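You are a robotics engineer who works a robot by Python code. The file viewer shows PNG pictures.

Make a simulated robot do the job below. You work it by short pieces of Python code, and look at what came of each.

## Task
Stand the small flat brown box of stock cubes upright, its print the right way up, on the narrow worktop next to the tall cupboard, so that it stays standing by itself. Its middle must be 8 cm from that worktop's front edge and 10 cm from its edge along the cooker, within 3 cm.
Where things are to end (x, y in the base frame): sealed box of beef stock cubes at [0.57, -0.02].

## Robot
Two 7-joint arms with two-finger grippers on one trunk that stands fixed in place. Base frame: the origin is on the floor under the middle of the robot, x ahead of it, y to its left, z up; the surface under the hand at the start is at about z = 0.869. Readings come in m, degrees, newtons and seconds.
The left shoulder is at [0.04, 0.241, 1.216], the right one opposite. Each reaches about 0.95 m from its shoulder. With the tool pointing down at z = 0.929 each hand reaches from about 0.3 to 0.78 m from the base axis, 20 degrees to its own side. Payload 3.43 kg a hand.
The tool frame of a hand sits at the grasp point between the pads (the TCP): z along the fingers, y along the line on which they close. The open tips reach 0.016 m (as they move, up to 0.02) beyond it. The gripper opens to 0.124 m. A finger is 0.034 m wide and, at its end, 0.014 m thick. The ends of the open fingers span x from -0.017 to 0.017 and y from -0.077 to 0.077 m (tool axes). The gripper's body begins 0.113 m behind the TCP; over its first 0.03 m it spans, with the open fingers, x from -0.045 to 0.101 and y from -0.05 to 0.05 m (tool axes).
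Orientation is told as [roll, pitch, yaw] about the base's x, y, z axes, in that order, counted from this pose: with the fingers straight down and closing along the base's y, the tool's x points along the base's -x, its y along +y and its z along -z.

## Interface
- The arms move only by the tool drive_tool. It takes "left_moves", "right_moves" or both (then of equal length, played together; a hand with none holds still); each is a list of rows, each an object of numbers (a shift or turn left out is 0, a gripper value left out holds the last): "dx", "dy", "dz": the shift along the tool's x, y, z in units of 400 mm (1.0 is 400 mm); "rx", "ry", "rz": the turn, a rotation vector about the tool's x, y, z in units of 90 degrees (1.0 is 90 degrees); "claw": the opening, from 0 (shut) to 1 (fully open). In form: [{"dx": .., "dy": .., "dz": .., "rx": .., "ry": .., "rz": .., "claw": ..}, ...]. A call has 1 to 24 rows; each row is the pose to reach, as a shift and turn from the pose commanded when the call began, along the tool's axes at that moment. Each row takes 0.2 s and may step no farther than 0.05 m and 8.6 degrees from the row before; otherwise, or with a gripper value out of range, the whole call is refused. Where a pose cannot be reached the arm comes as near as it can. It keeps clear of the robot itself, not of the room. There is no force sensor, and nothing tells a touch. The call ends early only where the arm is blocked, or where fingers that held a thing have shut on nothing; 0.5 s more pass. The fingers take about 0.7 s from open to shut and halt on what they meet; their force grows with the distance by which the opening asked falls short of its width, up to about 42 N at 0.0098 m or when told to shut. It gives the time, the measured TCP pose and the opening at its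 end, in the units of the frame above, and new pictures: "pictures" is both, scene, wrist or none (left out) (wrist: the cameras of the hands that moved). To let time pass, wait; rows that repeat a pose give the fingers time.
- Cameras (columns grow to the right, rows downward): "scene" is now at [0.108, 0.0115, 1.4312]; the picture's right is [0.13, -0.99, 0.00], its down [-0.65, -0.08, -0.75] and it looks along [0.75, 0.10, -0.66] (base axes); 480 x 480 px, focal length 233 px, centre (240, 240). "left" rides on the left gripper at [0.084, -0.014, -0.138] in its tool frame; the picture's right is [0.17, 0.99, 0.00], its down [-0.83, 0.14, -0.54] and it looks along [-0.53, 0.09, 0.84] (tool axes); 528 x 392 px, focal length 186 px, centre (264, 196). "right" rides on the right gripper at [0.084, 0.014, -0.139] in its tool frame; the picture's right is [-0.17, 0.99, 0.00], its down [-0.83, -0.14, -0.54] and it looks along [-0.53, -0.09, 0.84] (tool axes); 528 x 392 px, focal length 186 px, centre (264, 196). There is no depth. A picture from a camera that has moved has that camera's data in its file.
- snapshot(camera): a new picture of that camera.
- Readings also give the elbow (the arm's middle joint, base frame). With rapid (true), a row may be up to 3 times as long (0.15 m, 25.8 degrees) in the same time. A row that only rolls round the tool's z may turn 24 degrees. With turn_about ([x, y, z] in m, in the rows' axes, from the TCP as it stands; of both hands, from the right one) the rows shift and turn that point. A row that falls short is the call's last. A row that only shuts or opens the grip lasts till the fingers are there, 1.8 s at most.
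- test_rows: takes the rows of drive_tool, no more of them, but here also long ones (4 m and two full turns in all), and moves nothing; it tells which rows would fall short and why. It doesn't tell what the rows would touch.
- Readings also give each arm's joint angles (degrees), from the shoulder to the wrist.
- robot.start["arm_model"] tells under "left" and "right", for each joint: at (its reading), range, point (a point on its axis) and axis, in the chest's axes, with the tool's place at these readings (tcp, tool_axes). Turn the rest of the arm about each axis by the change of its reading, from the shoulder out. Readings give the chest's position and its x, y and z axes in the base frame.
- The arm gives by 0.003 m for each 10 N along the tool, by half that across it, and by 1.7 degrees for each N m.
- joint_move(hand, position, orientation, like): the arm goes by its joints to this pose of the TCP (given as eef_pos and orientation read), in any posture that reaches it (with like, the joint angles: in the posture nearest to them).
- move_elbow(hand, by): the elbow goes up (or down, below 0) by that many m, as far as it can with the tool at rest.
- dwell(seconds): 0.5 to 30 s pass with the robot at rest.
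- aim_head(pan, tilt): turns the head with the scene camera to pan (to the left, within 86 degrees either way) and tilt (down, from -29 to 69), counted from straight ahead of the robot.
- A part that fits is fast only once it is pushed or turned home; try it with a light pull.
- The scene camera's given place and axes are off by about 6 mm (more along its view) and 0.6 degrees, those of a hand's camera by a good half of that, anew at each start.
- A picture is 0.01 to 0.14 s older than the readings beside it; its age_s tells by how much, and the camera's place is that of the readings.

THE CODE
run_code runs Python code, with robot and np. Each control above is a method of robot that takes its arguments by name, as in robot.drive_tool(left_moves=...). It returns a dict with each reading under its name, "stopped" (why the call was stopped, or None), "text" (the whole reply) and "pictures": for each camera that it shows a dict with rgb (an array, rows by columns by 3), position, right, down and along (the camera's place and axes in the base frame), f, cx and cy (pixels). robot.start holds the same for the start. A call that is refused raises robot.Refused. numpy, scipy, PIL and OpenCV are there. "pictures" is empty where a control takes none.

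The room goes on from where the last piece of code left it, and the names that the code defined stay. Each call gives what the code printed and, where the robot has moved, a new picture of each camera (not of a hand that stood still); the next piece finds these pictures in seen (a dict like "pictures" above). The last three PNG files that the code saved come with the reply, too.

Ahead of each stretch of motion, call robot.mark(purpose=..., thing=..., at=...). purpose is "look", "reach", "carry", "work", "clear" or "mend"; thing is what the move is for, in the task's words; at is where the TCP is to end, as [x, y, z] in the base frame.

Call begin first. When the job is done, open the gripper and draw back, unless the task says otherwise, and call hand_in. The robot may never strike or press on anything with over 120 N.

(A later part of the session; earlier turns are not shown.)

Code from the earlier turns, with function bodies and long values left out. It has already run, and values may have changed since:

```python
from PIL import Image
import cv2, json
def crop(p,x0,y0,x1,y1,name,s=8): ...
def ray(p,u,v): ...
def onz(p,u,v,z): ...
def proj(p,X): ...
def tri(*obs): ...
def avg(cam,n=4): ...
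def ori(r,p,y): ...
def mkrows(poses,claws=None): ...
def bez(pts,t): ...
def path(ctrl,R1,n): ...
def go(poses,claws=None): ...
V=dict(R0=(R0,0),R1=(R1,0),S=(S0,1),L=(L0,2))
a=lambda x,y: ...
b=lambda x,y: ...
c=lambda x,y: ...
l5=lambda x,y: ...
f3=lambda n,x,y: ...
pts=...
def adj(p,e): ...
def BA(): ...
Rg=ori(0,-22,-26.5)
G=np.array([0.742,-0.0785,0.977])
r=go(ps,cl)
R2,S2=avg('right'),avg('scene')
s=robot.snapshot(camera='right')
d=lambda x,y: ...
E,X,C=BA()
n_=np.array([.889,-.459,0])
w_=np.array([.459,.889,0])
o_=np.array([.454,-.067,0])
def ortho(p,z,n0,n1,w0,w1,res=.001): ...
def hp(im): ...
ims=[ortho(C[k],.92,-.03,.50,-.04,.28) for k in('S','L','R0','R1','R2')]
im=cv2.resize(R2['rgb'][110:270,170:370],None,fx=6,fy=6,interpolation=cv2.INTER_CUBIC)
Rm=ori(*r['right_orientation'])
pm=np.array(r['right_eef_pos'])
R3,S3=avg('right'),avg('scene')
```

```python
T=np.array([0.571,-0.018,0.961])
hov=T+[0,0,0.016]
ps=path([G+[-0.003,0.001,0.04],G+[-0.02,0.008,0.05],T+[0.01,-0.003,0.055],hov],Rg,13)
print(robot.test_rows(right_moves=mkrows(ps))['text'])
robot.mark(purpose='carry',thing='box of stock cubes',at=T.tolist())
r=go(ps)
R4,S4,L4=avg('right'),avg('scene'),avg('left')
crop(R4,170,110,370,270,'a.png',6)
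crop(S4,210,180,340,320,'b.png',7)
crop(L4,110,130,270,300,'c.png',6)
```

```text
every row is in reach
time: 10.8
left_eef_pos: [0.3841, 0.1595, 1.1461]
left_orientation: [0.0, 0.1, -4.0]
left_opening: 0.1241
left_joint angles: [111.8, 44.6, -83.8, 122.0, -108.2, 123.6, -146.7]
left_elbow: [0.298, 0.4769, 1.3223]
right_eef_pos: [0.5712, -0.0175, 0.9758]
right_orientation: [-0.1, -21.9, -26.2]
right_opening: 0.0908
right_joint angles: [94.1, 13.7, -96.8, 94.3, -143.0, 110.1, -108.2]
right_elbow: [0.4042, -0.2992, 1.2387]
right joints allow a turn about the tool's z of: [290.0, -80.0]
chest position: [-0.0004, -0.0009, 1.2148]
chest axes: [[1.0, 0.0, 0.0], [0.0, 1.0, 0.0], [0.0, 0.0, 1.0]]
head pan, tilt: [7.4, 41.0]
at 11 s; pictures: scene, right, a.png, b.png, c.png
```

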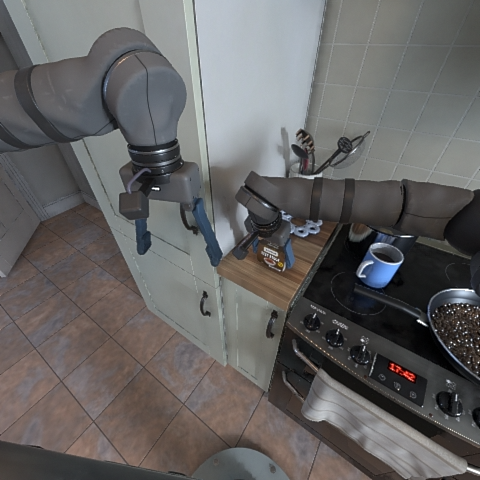

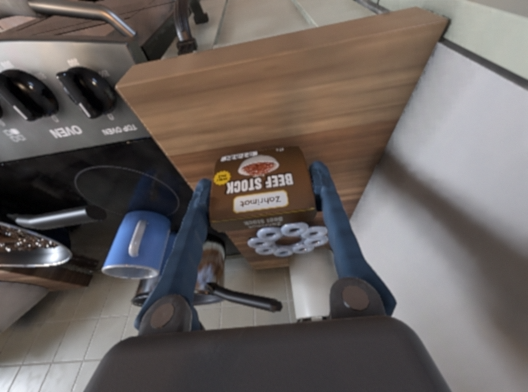

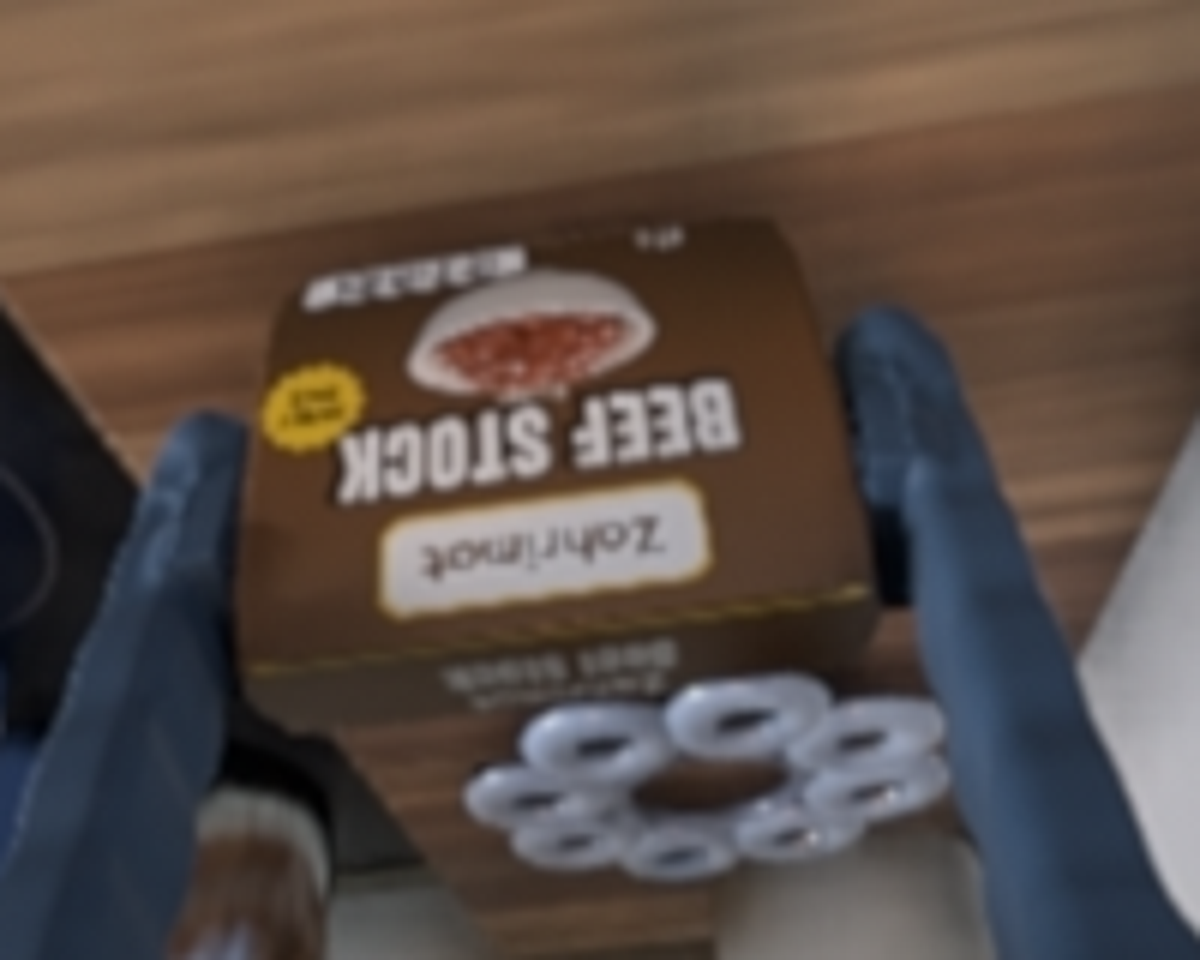

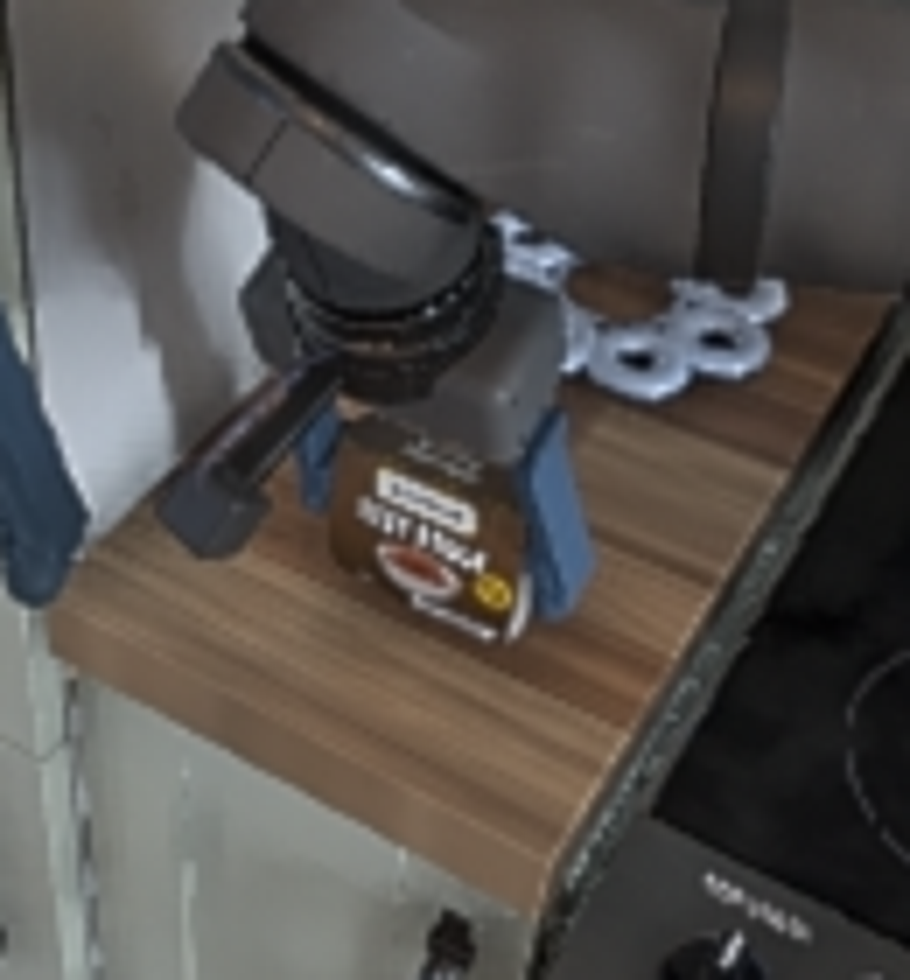

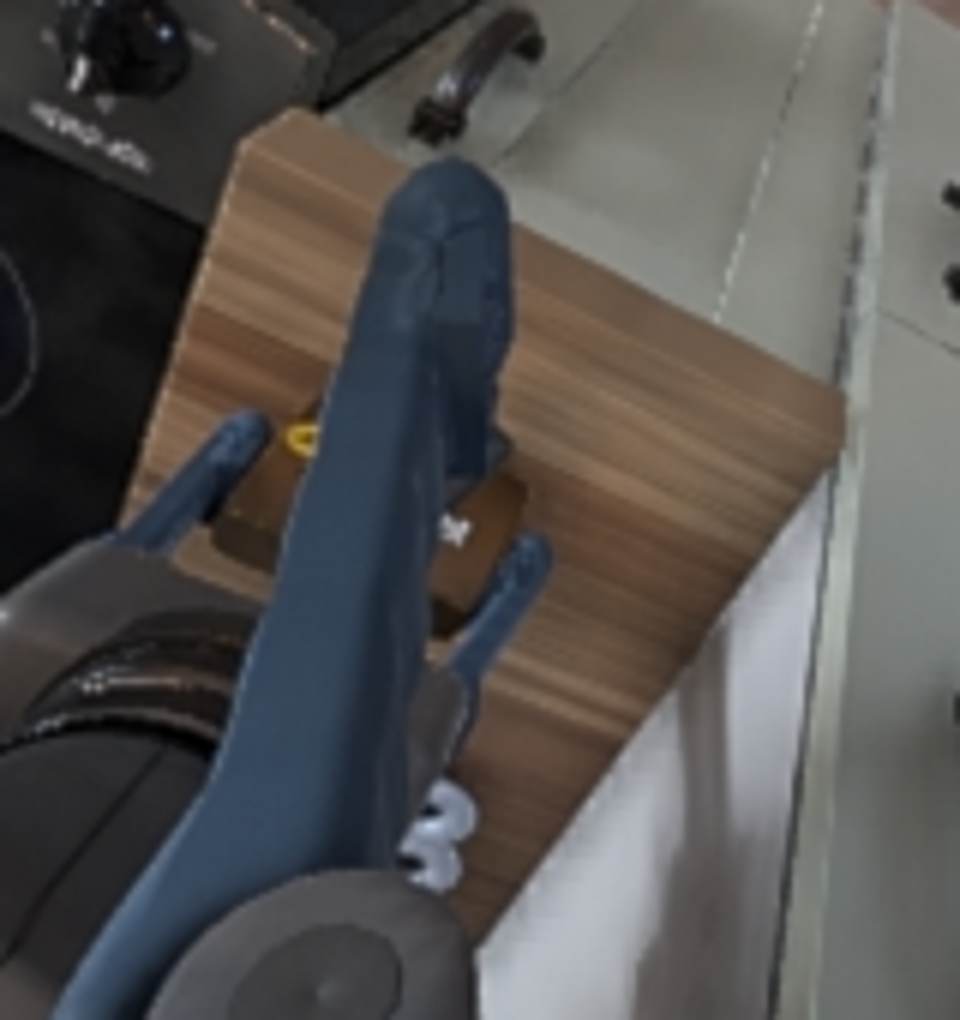

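```python
V['R4']=(R4,0)
pts['wfr'].append(('R4',115.5,88));pts['wfl'].append(('R4',448.5,19))
pts['hole1'].append(('R4',170+535/6,110+801/6));pts['hole3'].append(('R4',170+680/6,110+856/6))
pts['hend'].append(('R4',282,306))
# the same box points, seen by the fixed cameras after the carry
dlt=np.array(r['right_eef_pos'])-pm
S4s=dict(S4,position=S4['position']-dlt);L4s=dict(L4,position=L4['position']-dlt)
V['S4']=(S4s,1);V['L4']=(L4s,2)
e=lambda x,y:('S4',210+x/7,180+y/7)
pts['yellow']+=[e(492,593),('L4',110+306/6,130+440/6)]
pts['label'].append(e(427,503));pts['bowl'].append(e(420,567));pts['bfr'].append(e(503,645));pts['wt'].append(e(364,577))
pts.pop('bfl');pts.pop('grain')
E,X,C=BA()
for z in np.arange(.911,.929,.002):
    print(round(z,3),[np.corrcoef(*[hp(ortho(C[k],z,.008,.07,.10,.21)).ravel() for k in(o,'R4')])[0,1].round(3) for o in('S','L','R0')])
nn=np.array([np.cos(np.radians(-26.5)),np.sin(np.radians(-26.5)),0])
print({k:round(X[k]@nn,4) for k in('yellow','label','bowl','tfr','tfl','bfr','wt')},pm@nn)
d0=np.mean([X[k]@nn for k in('yellow','label','bowl')])
for q in((305,275),(525,243),(770,215),(245,672),(865,592)):
    o,dd=ray(C['R2'],*d(*q)[1:]);print(o+dd*(d0-o@nn)/(dd@nn))
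```

```text
[[-0.0021 -0.0016  0.0001 -0.0058  0.0083  0.0055]
 [ 0.0013  0.0047 -0.0068 -0.0024 -0.0016  0.0011]
 [-0.0017  0.0012  0.0019  0.     -0.0028 -0.0014]]
yellow [ 0.718  -0.1058  0.9622] [[0.4, 0.1], [-0.3, 0.1], [-0.2, -0.0], [-0.3, 0.2], [0.2, 0.1], [1.6, -0.2]]
tfr [ 0.7165 -0.1148  1.0038] [[0.8, 0.2], [-0.2, 1.9], [-0.1, 0.0], [-0.4, -0.3]]
tbr [ 0.7322 -0.1236  1.0037] [[-0.0, -0.4], [0.0, 0.4], [0.2, -0.3]]
bfr [ 0.7177 -0.1133  0.9338] [[0.5, 0.3], [-0.1, -0.1], [-0.5, 0.5], [-0.3, -0.1], [0.1, -0.1]]
label [ 0.7344 -0.0769  0.9921] [[0.2, 0.1], [0.1, 0.2], [-0.1, 0.0], [-0.0, 0.0]]
bowl [ 0.7335 -0.0762  0.9563] [[-0.0, 0.1], [0.3, 0.1], [0.0, 0.0], [-0.3, 0.2]]
hole1 [ 0.7587 -0.1568  0.9324] [[-0.1, 0.0], [0.1, -0.1], [0.1, -0.0], [-0.4, -0.2], [0.4, -0.1]]
hole3 [ 0.8427 -0.1487  0.9332] [[-0.5, 0.2], [0.1, 0.0], [-0.1, 0.0], [0.4, -0.2]]
wfl [0.5626 0.1413 0.9159] [[-0.1, -0.1], [-0.1, -0.7], [0.1, 0.1]]
wfr [ 0.4569 -0.0709  0.9175] [[-0.3, 0.7], [0.3, -0.1], [0.0, -0.2]]
hob [ 0.5161 -0.1176  0.8709] [[0.0, 0.0], [0.0, 0.0]]
t1 [0.4074 0.3449 0.0004] [[-0.1, -0.2], [0.2, 0.1], [-0.7, -0.3]]
t2 [ 0.5512  0.6302 -0.0003] [[0.1, -0.2], [-0.1, -0.0], [0.1, -0.2]]
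t3 [ 0.2798  0.7655 -0.0001] [[-0.0, -0.1], [-0.0, -0.0], [-0.0, -0.1]]
t4 [0.4235 1.0498 0.0007] [[-0.3, 0.1], [0.1, -0.1], [-0.2, 0.4]]
t5 [ 0.6936  0.9137 -0.0006] [[0.4, 0.2], [-0.2, 0.0], [0.9, 0.0]]
led [ 0.3288 -0.246   0.8501] [[-0.0, 0.1], [-0.0, 0.1]]
tfl [ 0.7524 -0.0403  1.005 ] [[-0.1, -0.0], [0.1, -0.0]]
foot [ 0.7425 -0.0618  0.9128] [[0.0, 0.0], [-0.0, -0.0]]
wt [ 0.7399 -0.0551  0.9415] [[-0.0, -0.1], [0.0, 0.1], [-0.0, 0.0]]
hend [ 0.7646 -0.1221  1.0452] [[0.3, 0.2], [-0.0, -0.9], [-1.0, -0.0], [0.8, -0.6]]
0.911 [np.float64(0.861), np.float64(0.258), np.float64(0.829)]
0.913 [np.float64(0.894), np.float64(0.285), np.float64(0.872)]
0.915 [np.float64(0.907), np.float64(0.296), np.float64(0.897)]
0.917 [np.float64(0.896), np.float64(0.3), np.float64(0.898)]
0.919 [np.float64(0.867), np.float64(0.297), np.float64(0.876)]
0.921 [np.float64(0.838), np.float64(0.299), np.float64(0.827)]
0.923 [np.float64(0.844), np.float64(0.333), np.float64(0.75)]
0.925 [np.float64(0.848), np.float64(0.367), np.float64(0.711)]
0.927 [np.float64(0.83), np.float64(0.362), np.float64(0.683)]
0.929 [np.float64(0.809), np.float64(0.337), np.float64(0.62)]
{'yellow': np.float64(0.6898), 'label': np.float64(0.6915), 'bowl': np.float64(0.6905), 'tfr': np.float64(0.6925), 'tfl': np.float64(0.6913), 'bfr': np.float64(0.6928), 'wt': np.float64(0.6868)} 0.7001848424118265
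[ 0.7173 -0.1091  0.9317]
[ 0.7338 -0.076   0.9327]
[ 0.7513 -0.0408  0.9355]
[ 0.7159 -0.1119  1.005 ]
[ 0.751  -0.0414  1.0055]
at 11 s; pictures: none, as the robot has not moved
```

```python
T=np.array([0.572,-0.019,0.9595])
robot.mark(purpose='carry',thing='box of stock cubes',at=T.tolist())
r=go(path([T],Rg,4))
R5,S5=avg('right'),avg('scene')
crop(R5,170,110,370,270,'a.png',6)
crop(S5,210,180,340,320,'b.png',7)
g=lambda p:p['rgb'][150:222,214:312].astype(np.float32).mean(2)
print(cv2.findTransformECC(g(R4),g(R5),np.eye(2,3,dtype=np.float32),cv2.MOTION_AFFINE))
```

```text
time: 12.0
left_eef_pos: [0.3838, 0.1594, 1.1461]
left_orientation: [0.0, 0.1, -4.0]
left_opening: 0.1241
left_joint angles: [111.7, 44.6, -83.8, 122.0, -108.2, 123.6, -146.7]
left_elbow: [0.298, 0.4769, 1.3223]
right_eef_pos: [0.572, -0.0182, 0.961]
right_orientation: [0.0, -21.8, -26.3]
right_opening: 0.0908
right_joint angles: [92.7, 13.7, -97.5, 94.0, -143.7, 108.8, -107.3]
right_elbow: [0.4028, -0.2971, 1.2254]
right joints allow a turn about the tool's z of: [290.0, -80.0]
chest position: [-0.0006, -0.0009, 1.2148]
chest axes: [[1.0, 0.0, 0.0002], [0.0, 1.0, 0.0], [-0.0002, 0.0, 1.0]]
head pan, tilt: [7.4, 41.0]
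(0.9895049273754769, array([[ 1.0008, -0.0014,  0.0083],
       [ 0.    ,  1.0006, -0.0045]], dtype=float32))
at 12 s; pictures: scene, right, a.png, b.png
```

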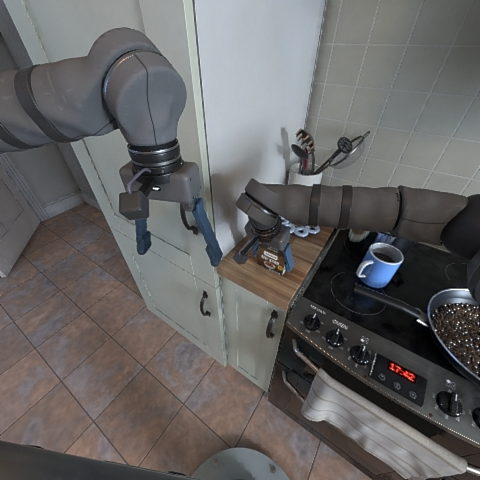

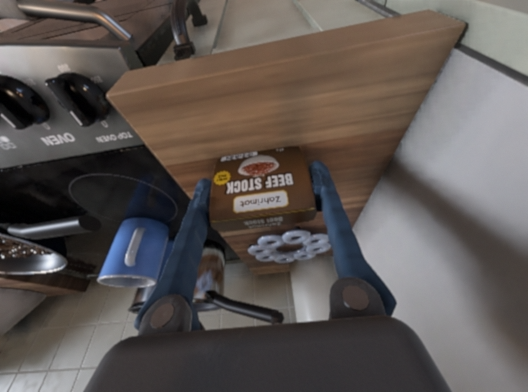

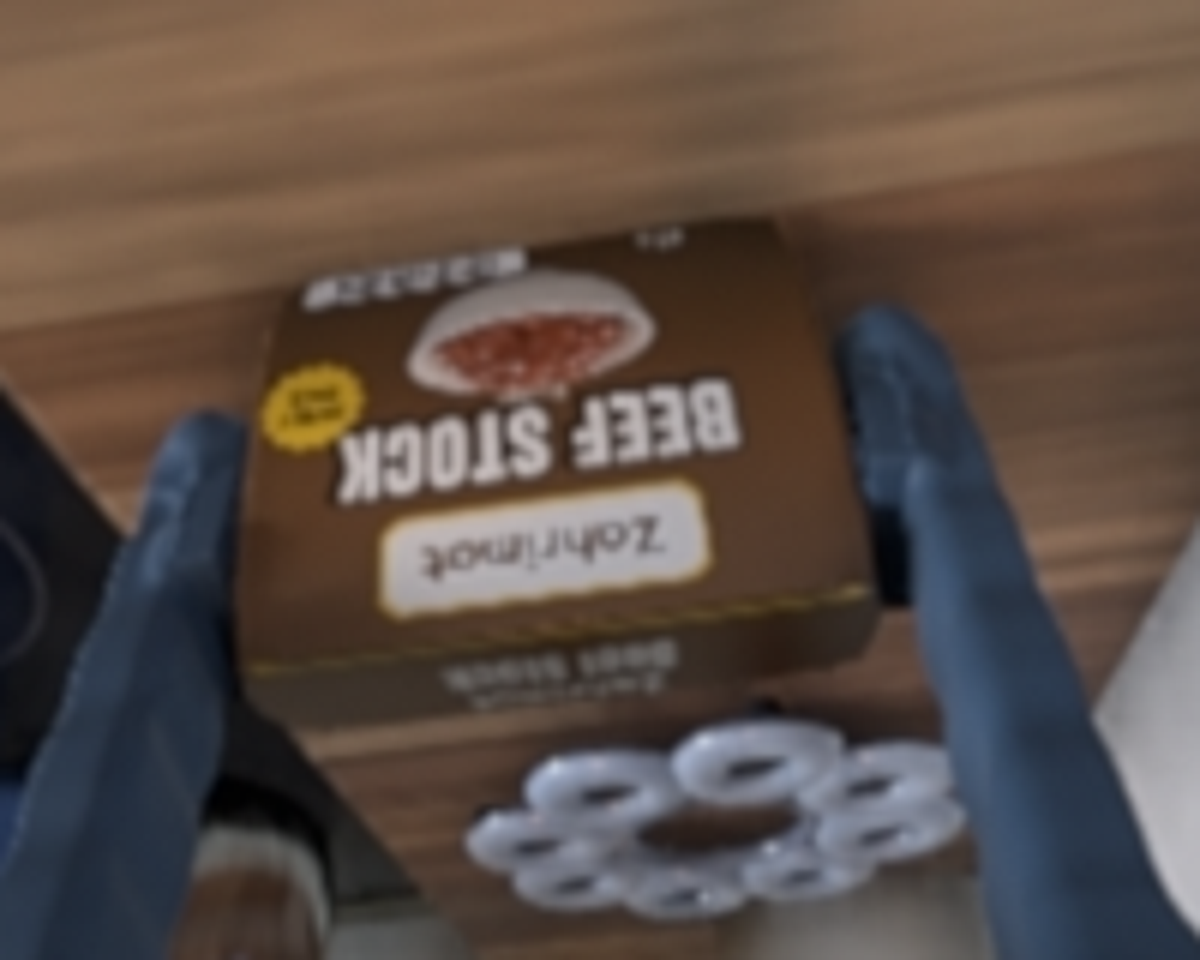

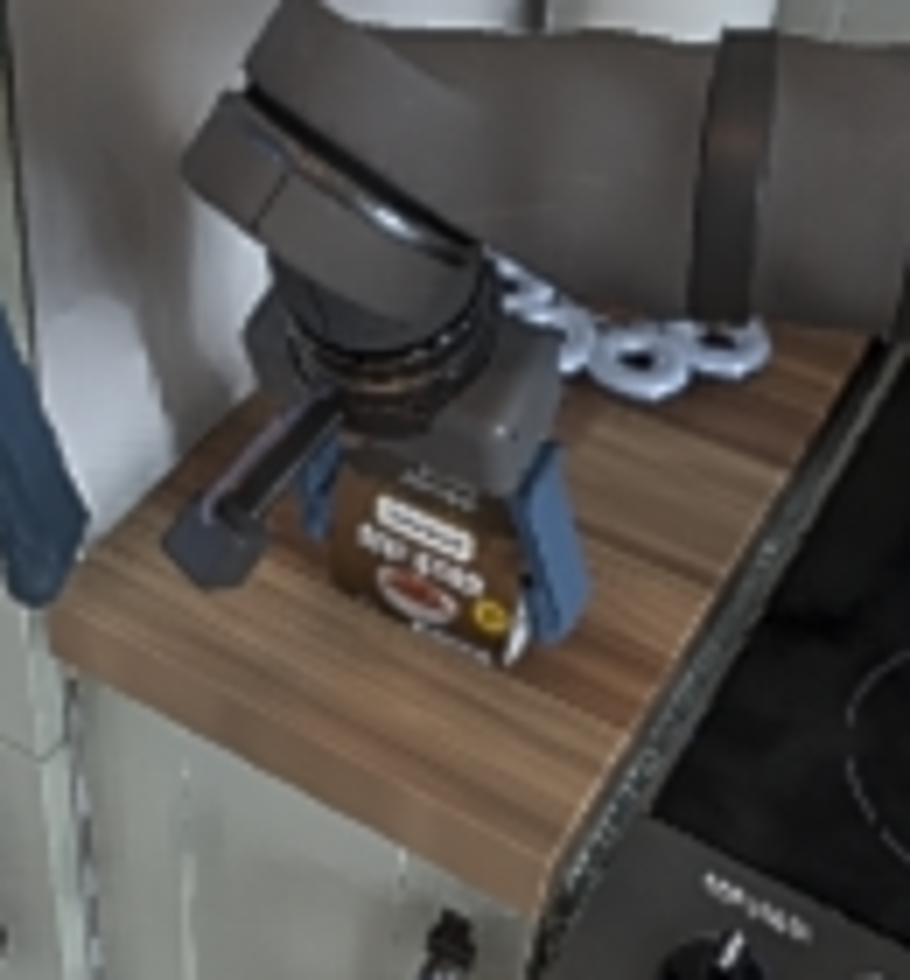

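```python
end=np.array([0.50,-0.12,1.13])
ps=[(T,Rg)]*4+path([T+[0,0,.06],T+[0,0,.11],T+[-.005,0,.16],end],Rg,10)
cl=[0.76,0.86,1,1]+[1]*10
print([p[0].round(3).tolist() for p in ps[4:]])
t=robot.test_rows(right_moves=mkrows(ps,cl))['text'];print(t)
if 'every row' in t:
    robot.mark(purpose='clear',thing='box of stock cubes',at=end.tolist())
    r=go(ps,cl)
    R6,S6=avg('right'),avg('scene')
    crop(S6,210,180,340,320,'a.png',7)
    crop(R6,260,90,460,250,'b.png',6)
```

```text
[[0.572, -0.019, 0.966], [0.572, -0.019, 0.984], [0.572, -0.019, 1.009], [0.57, -0.021, 1.038], [0.566, -0.025, 1.066], [0.557, -0.037, 1.092], [0.543, -0.057, 1.111], [0.524, -0.084, 1.123], [0.507, -0.109, 1.129], [0.5, -0.12, 1.13]]
every row is in reach
time: 16.7
left_eef_pos: [0.384, 0.1595, 1.1461]
left_orientation: [0.0, 0.1, -4.0]
left_opening: 0.1241
left_joint angles: [111.7, 44.6, -83.8, 122.0, -108.2, 123.5, -146.7]
left_elbow: [0.298, 0.4769, 1.3223]
right_eef_pos: [0.5013, -0.1209, 1.1282]
right_orientation: [0.2, -22.2, -26.4]
right_opening: 0.1242
right_joint angles: [111.8, 31.5, -91.7, 114.3, -132.1, 121.4, -114.4]
right_elbow: [0.3443, -0.4077, 1.3358]
right joints allow a turn about the tool's z of: [310.0, -70.0]
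chest position: [-0.0004, -0.0009, 1.2148]
chest axes: [[1.0, 0.0, 0.0], [0.0, 1.0, 0.0], [0.0, 0.0, 1.0]]
head pan, tilt: [7.4, 41.0]
at 17 s; pictures: scene, right, a.png, b.png
```

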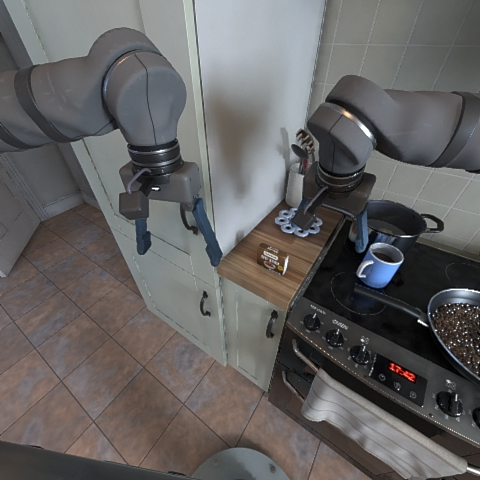

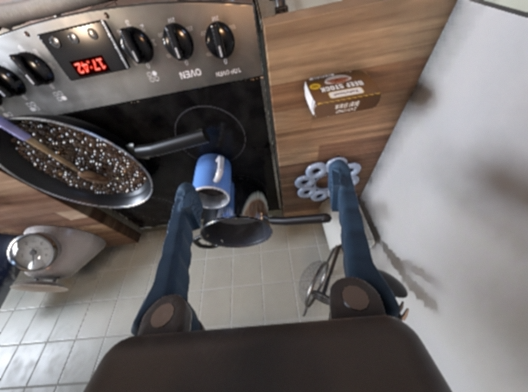

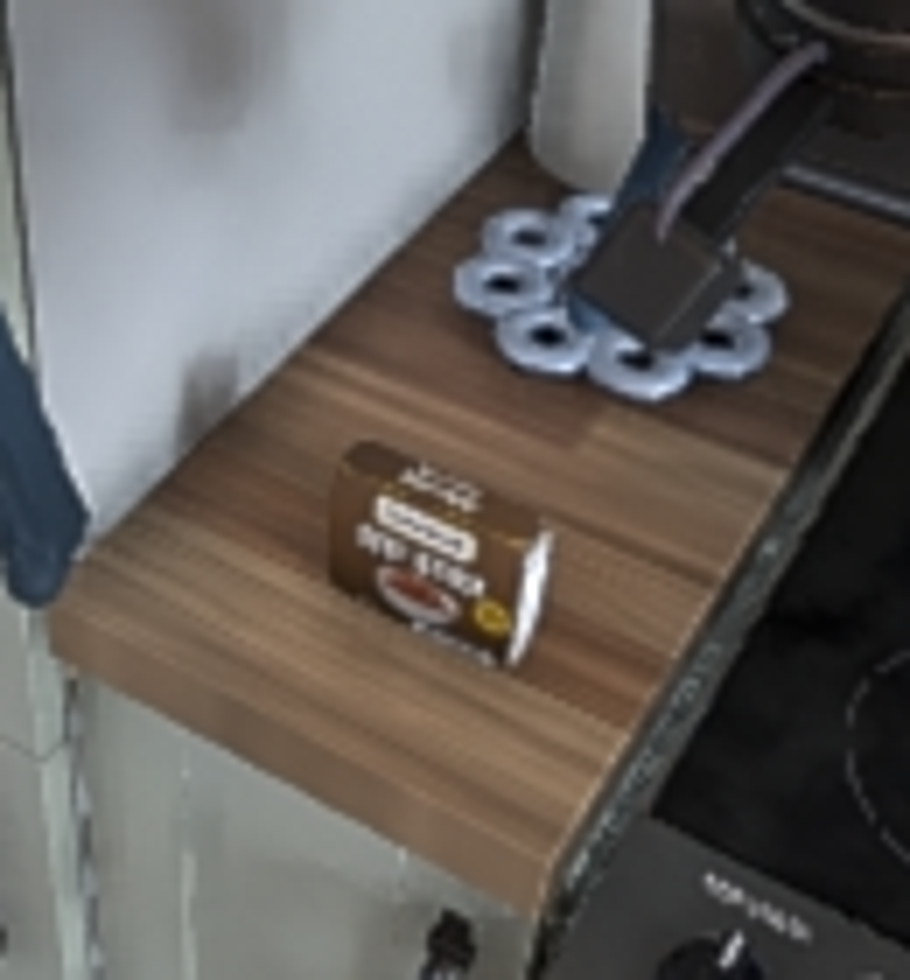

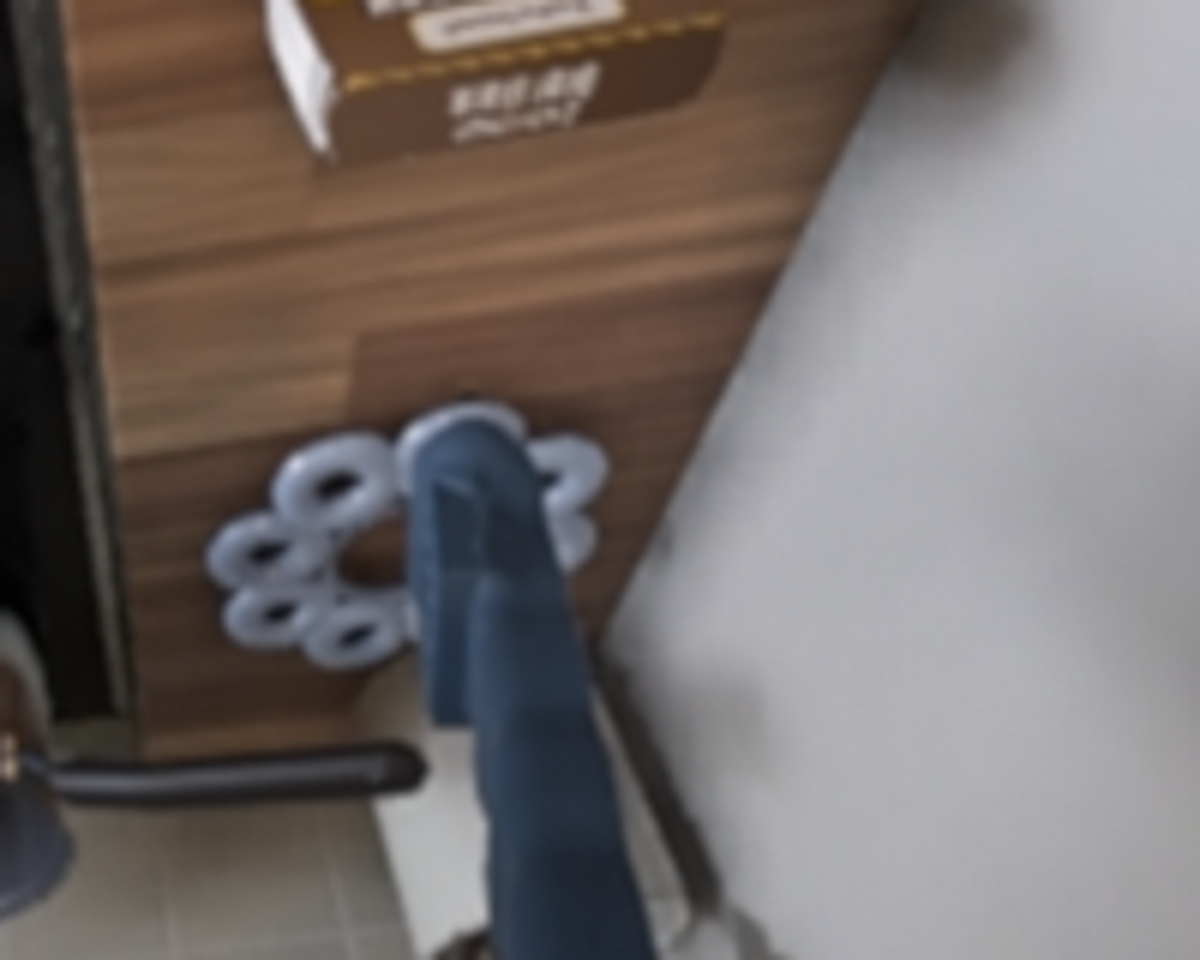

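```python
c6,s6=adj(R6,E[0]),adj(S6,E[1])
top,res_=tri((c6,260+525/6,90+92/6),(s6,210+441/7,180+493/7))
w=X['wfl']-X['wfr'];w[2]=0;w/=np.linalg.norm(w);n=np.array([w[1],-w[0],0])
print(top,res_,'from front',(top-X['wfr'])@n,'from cooker edge',(top-X['wfr'])@w)
print('handle end',proj(c6,X['hend']),(260+428/6,90+765/6),'trivet',proj(c6,X['hole1']),(260+265/6,90+550/6))
```

```text
[ 0.5758 -0.0206  0.9844] [array([0.3, 0.1]), array([0.1, 0.1])] from front 0.08401228953882088 from cooker edge 0.09806718088601787
handle end [331.7498 217.632 ] (331.3333333333333, 217.5) trivet [304.9996 182.0541] (304.1666666666667, 181.66666666666669)
at 17 s; pictures: none, as the robot has not moved
```

Request:
hand_in()

```text
Handed in.
```

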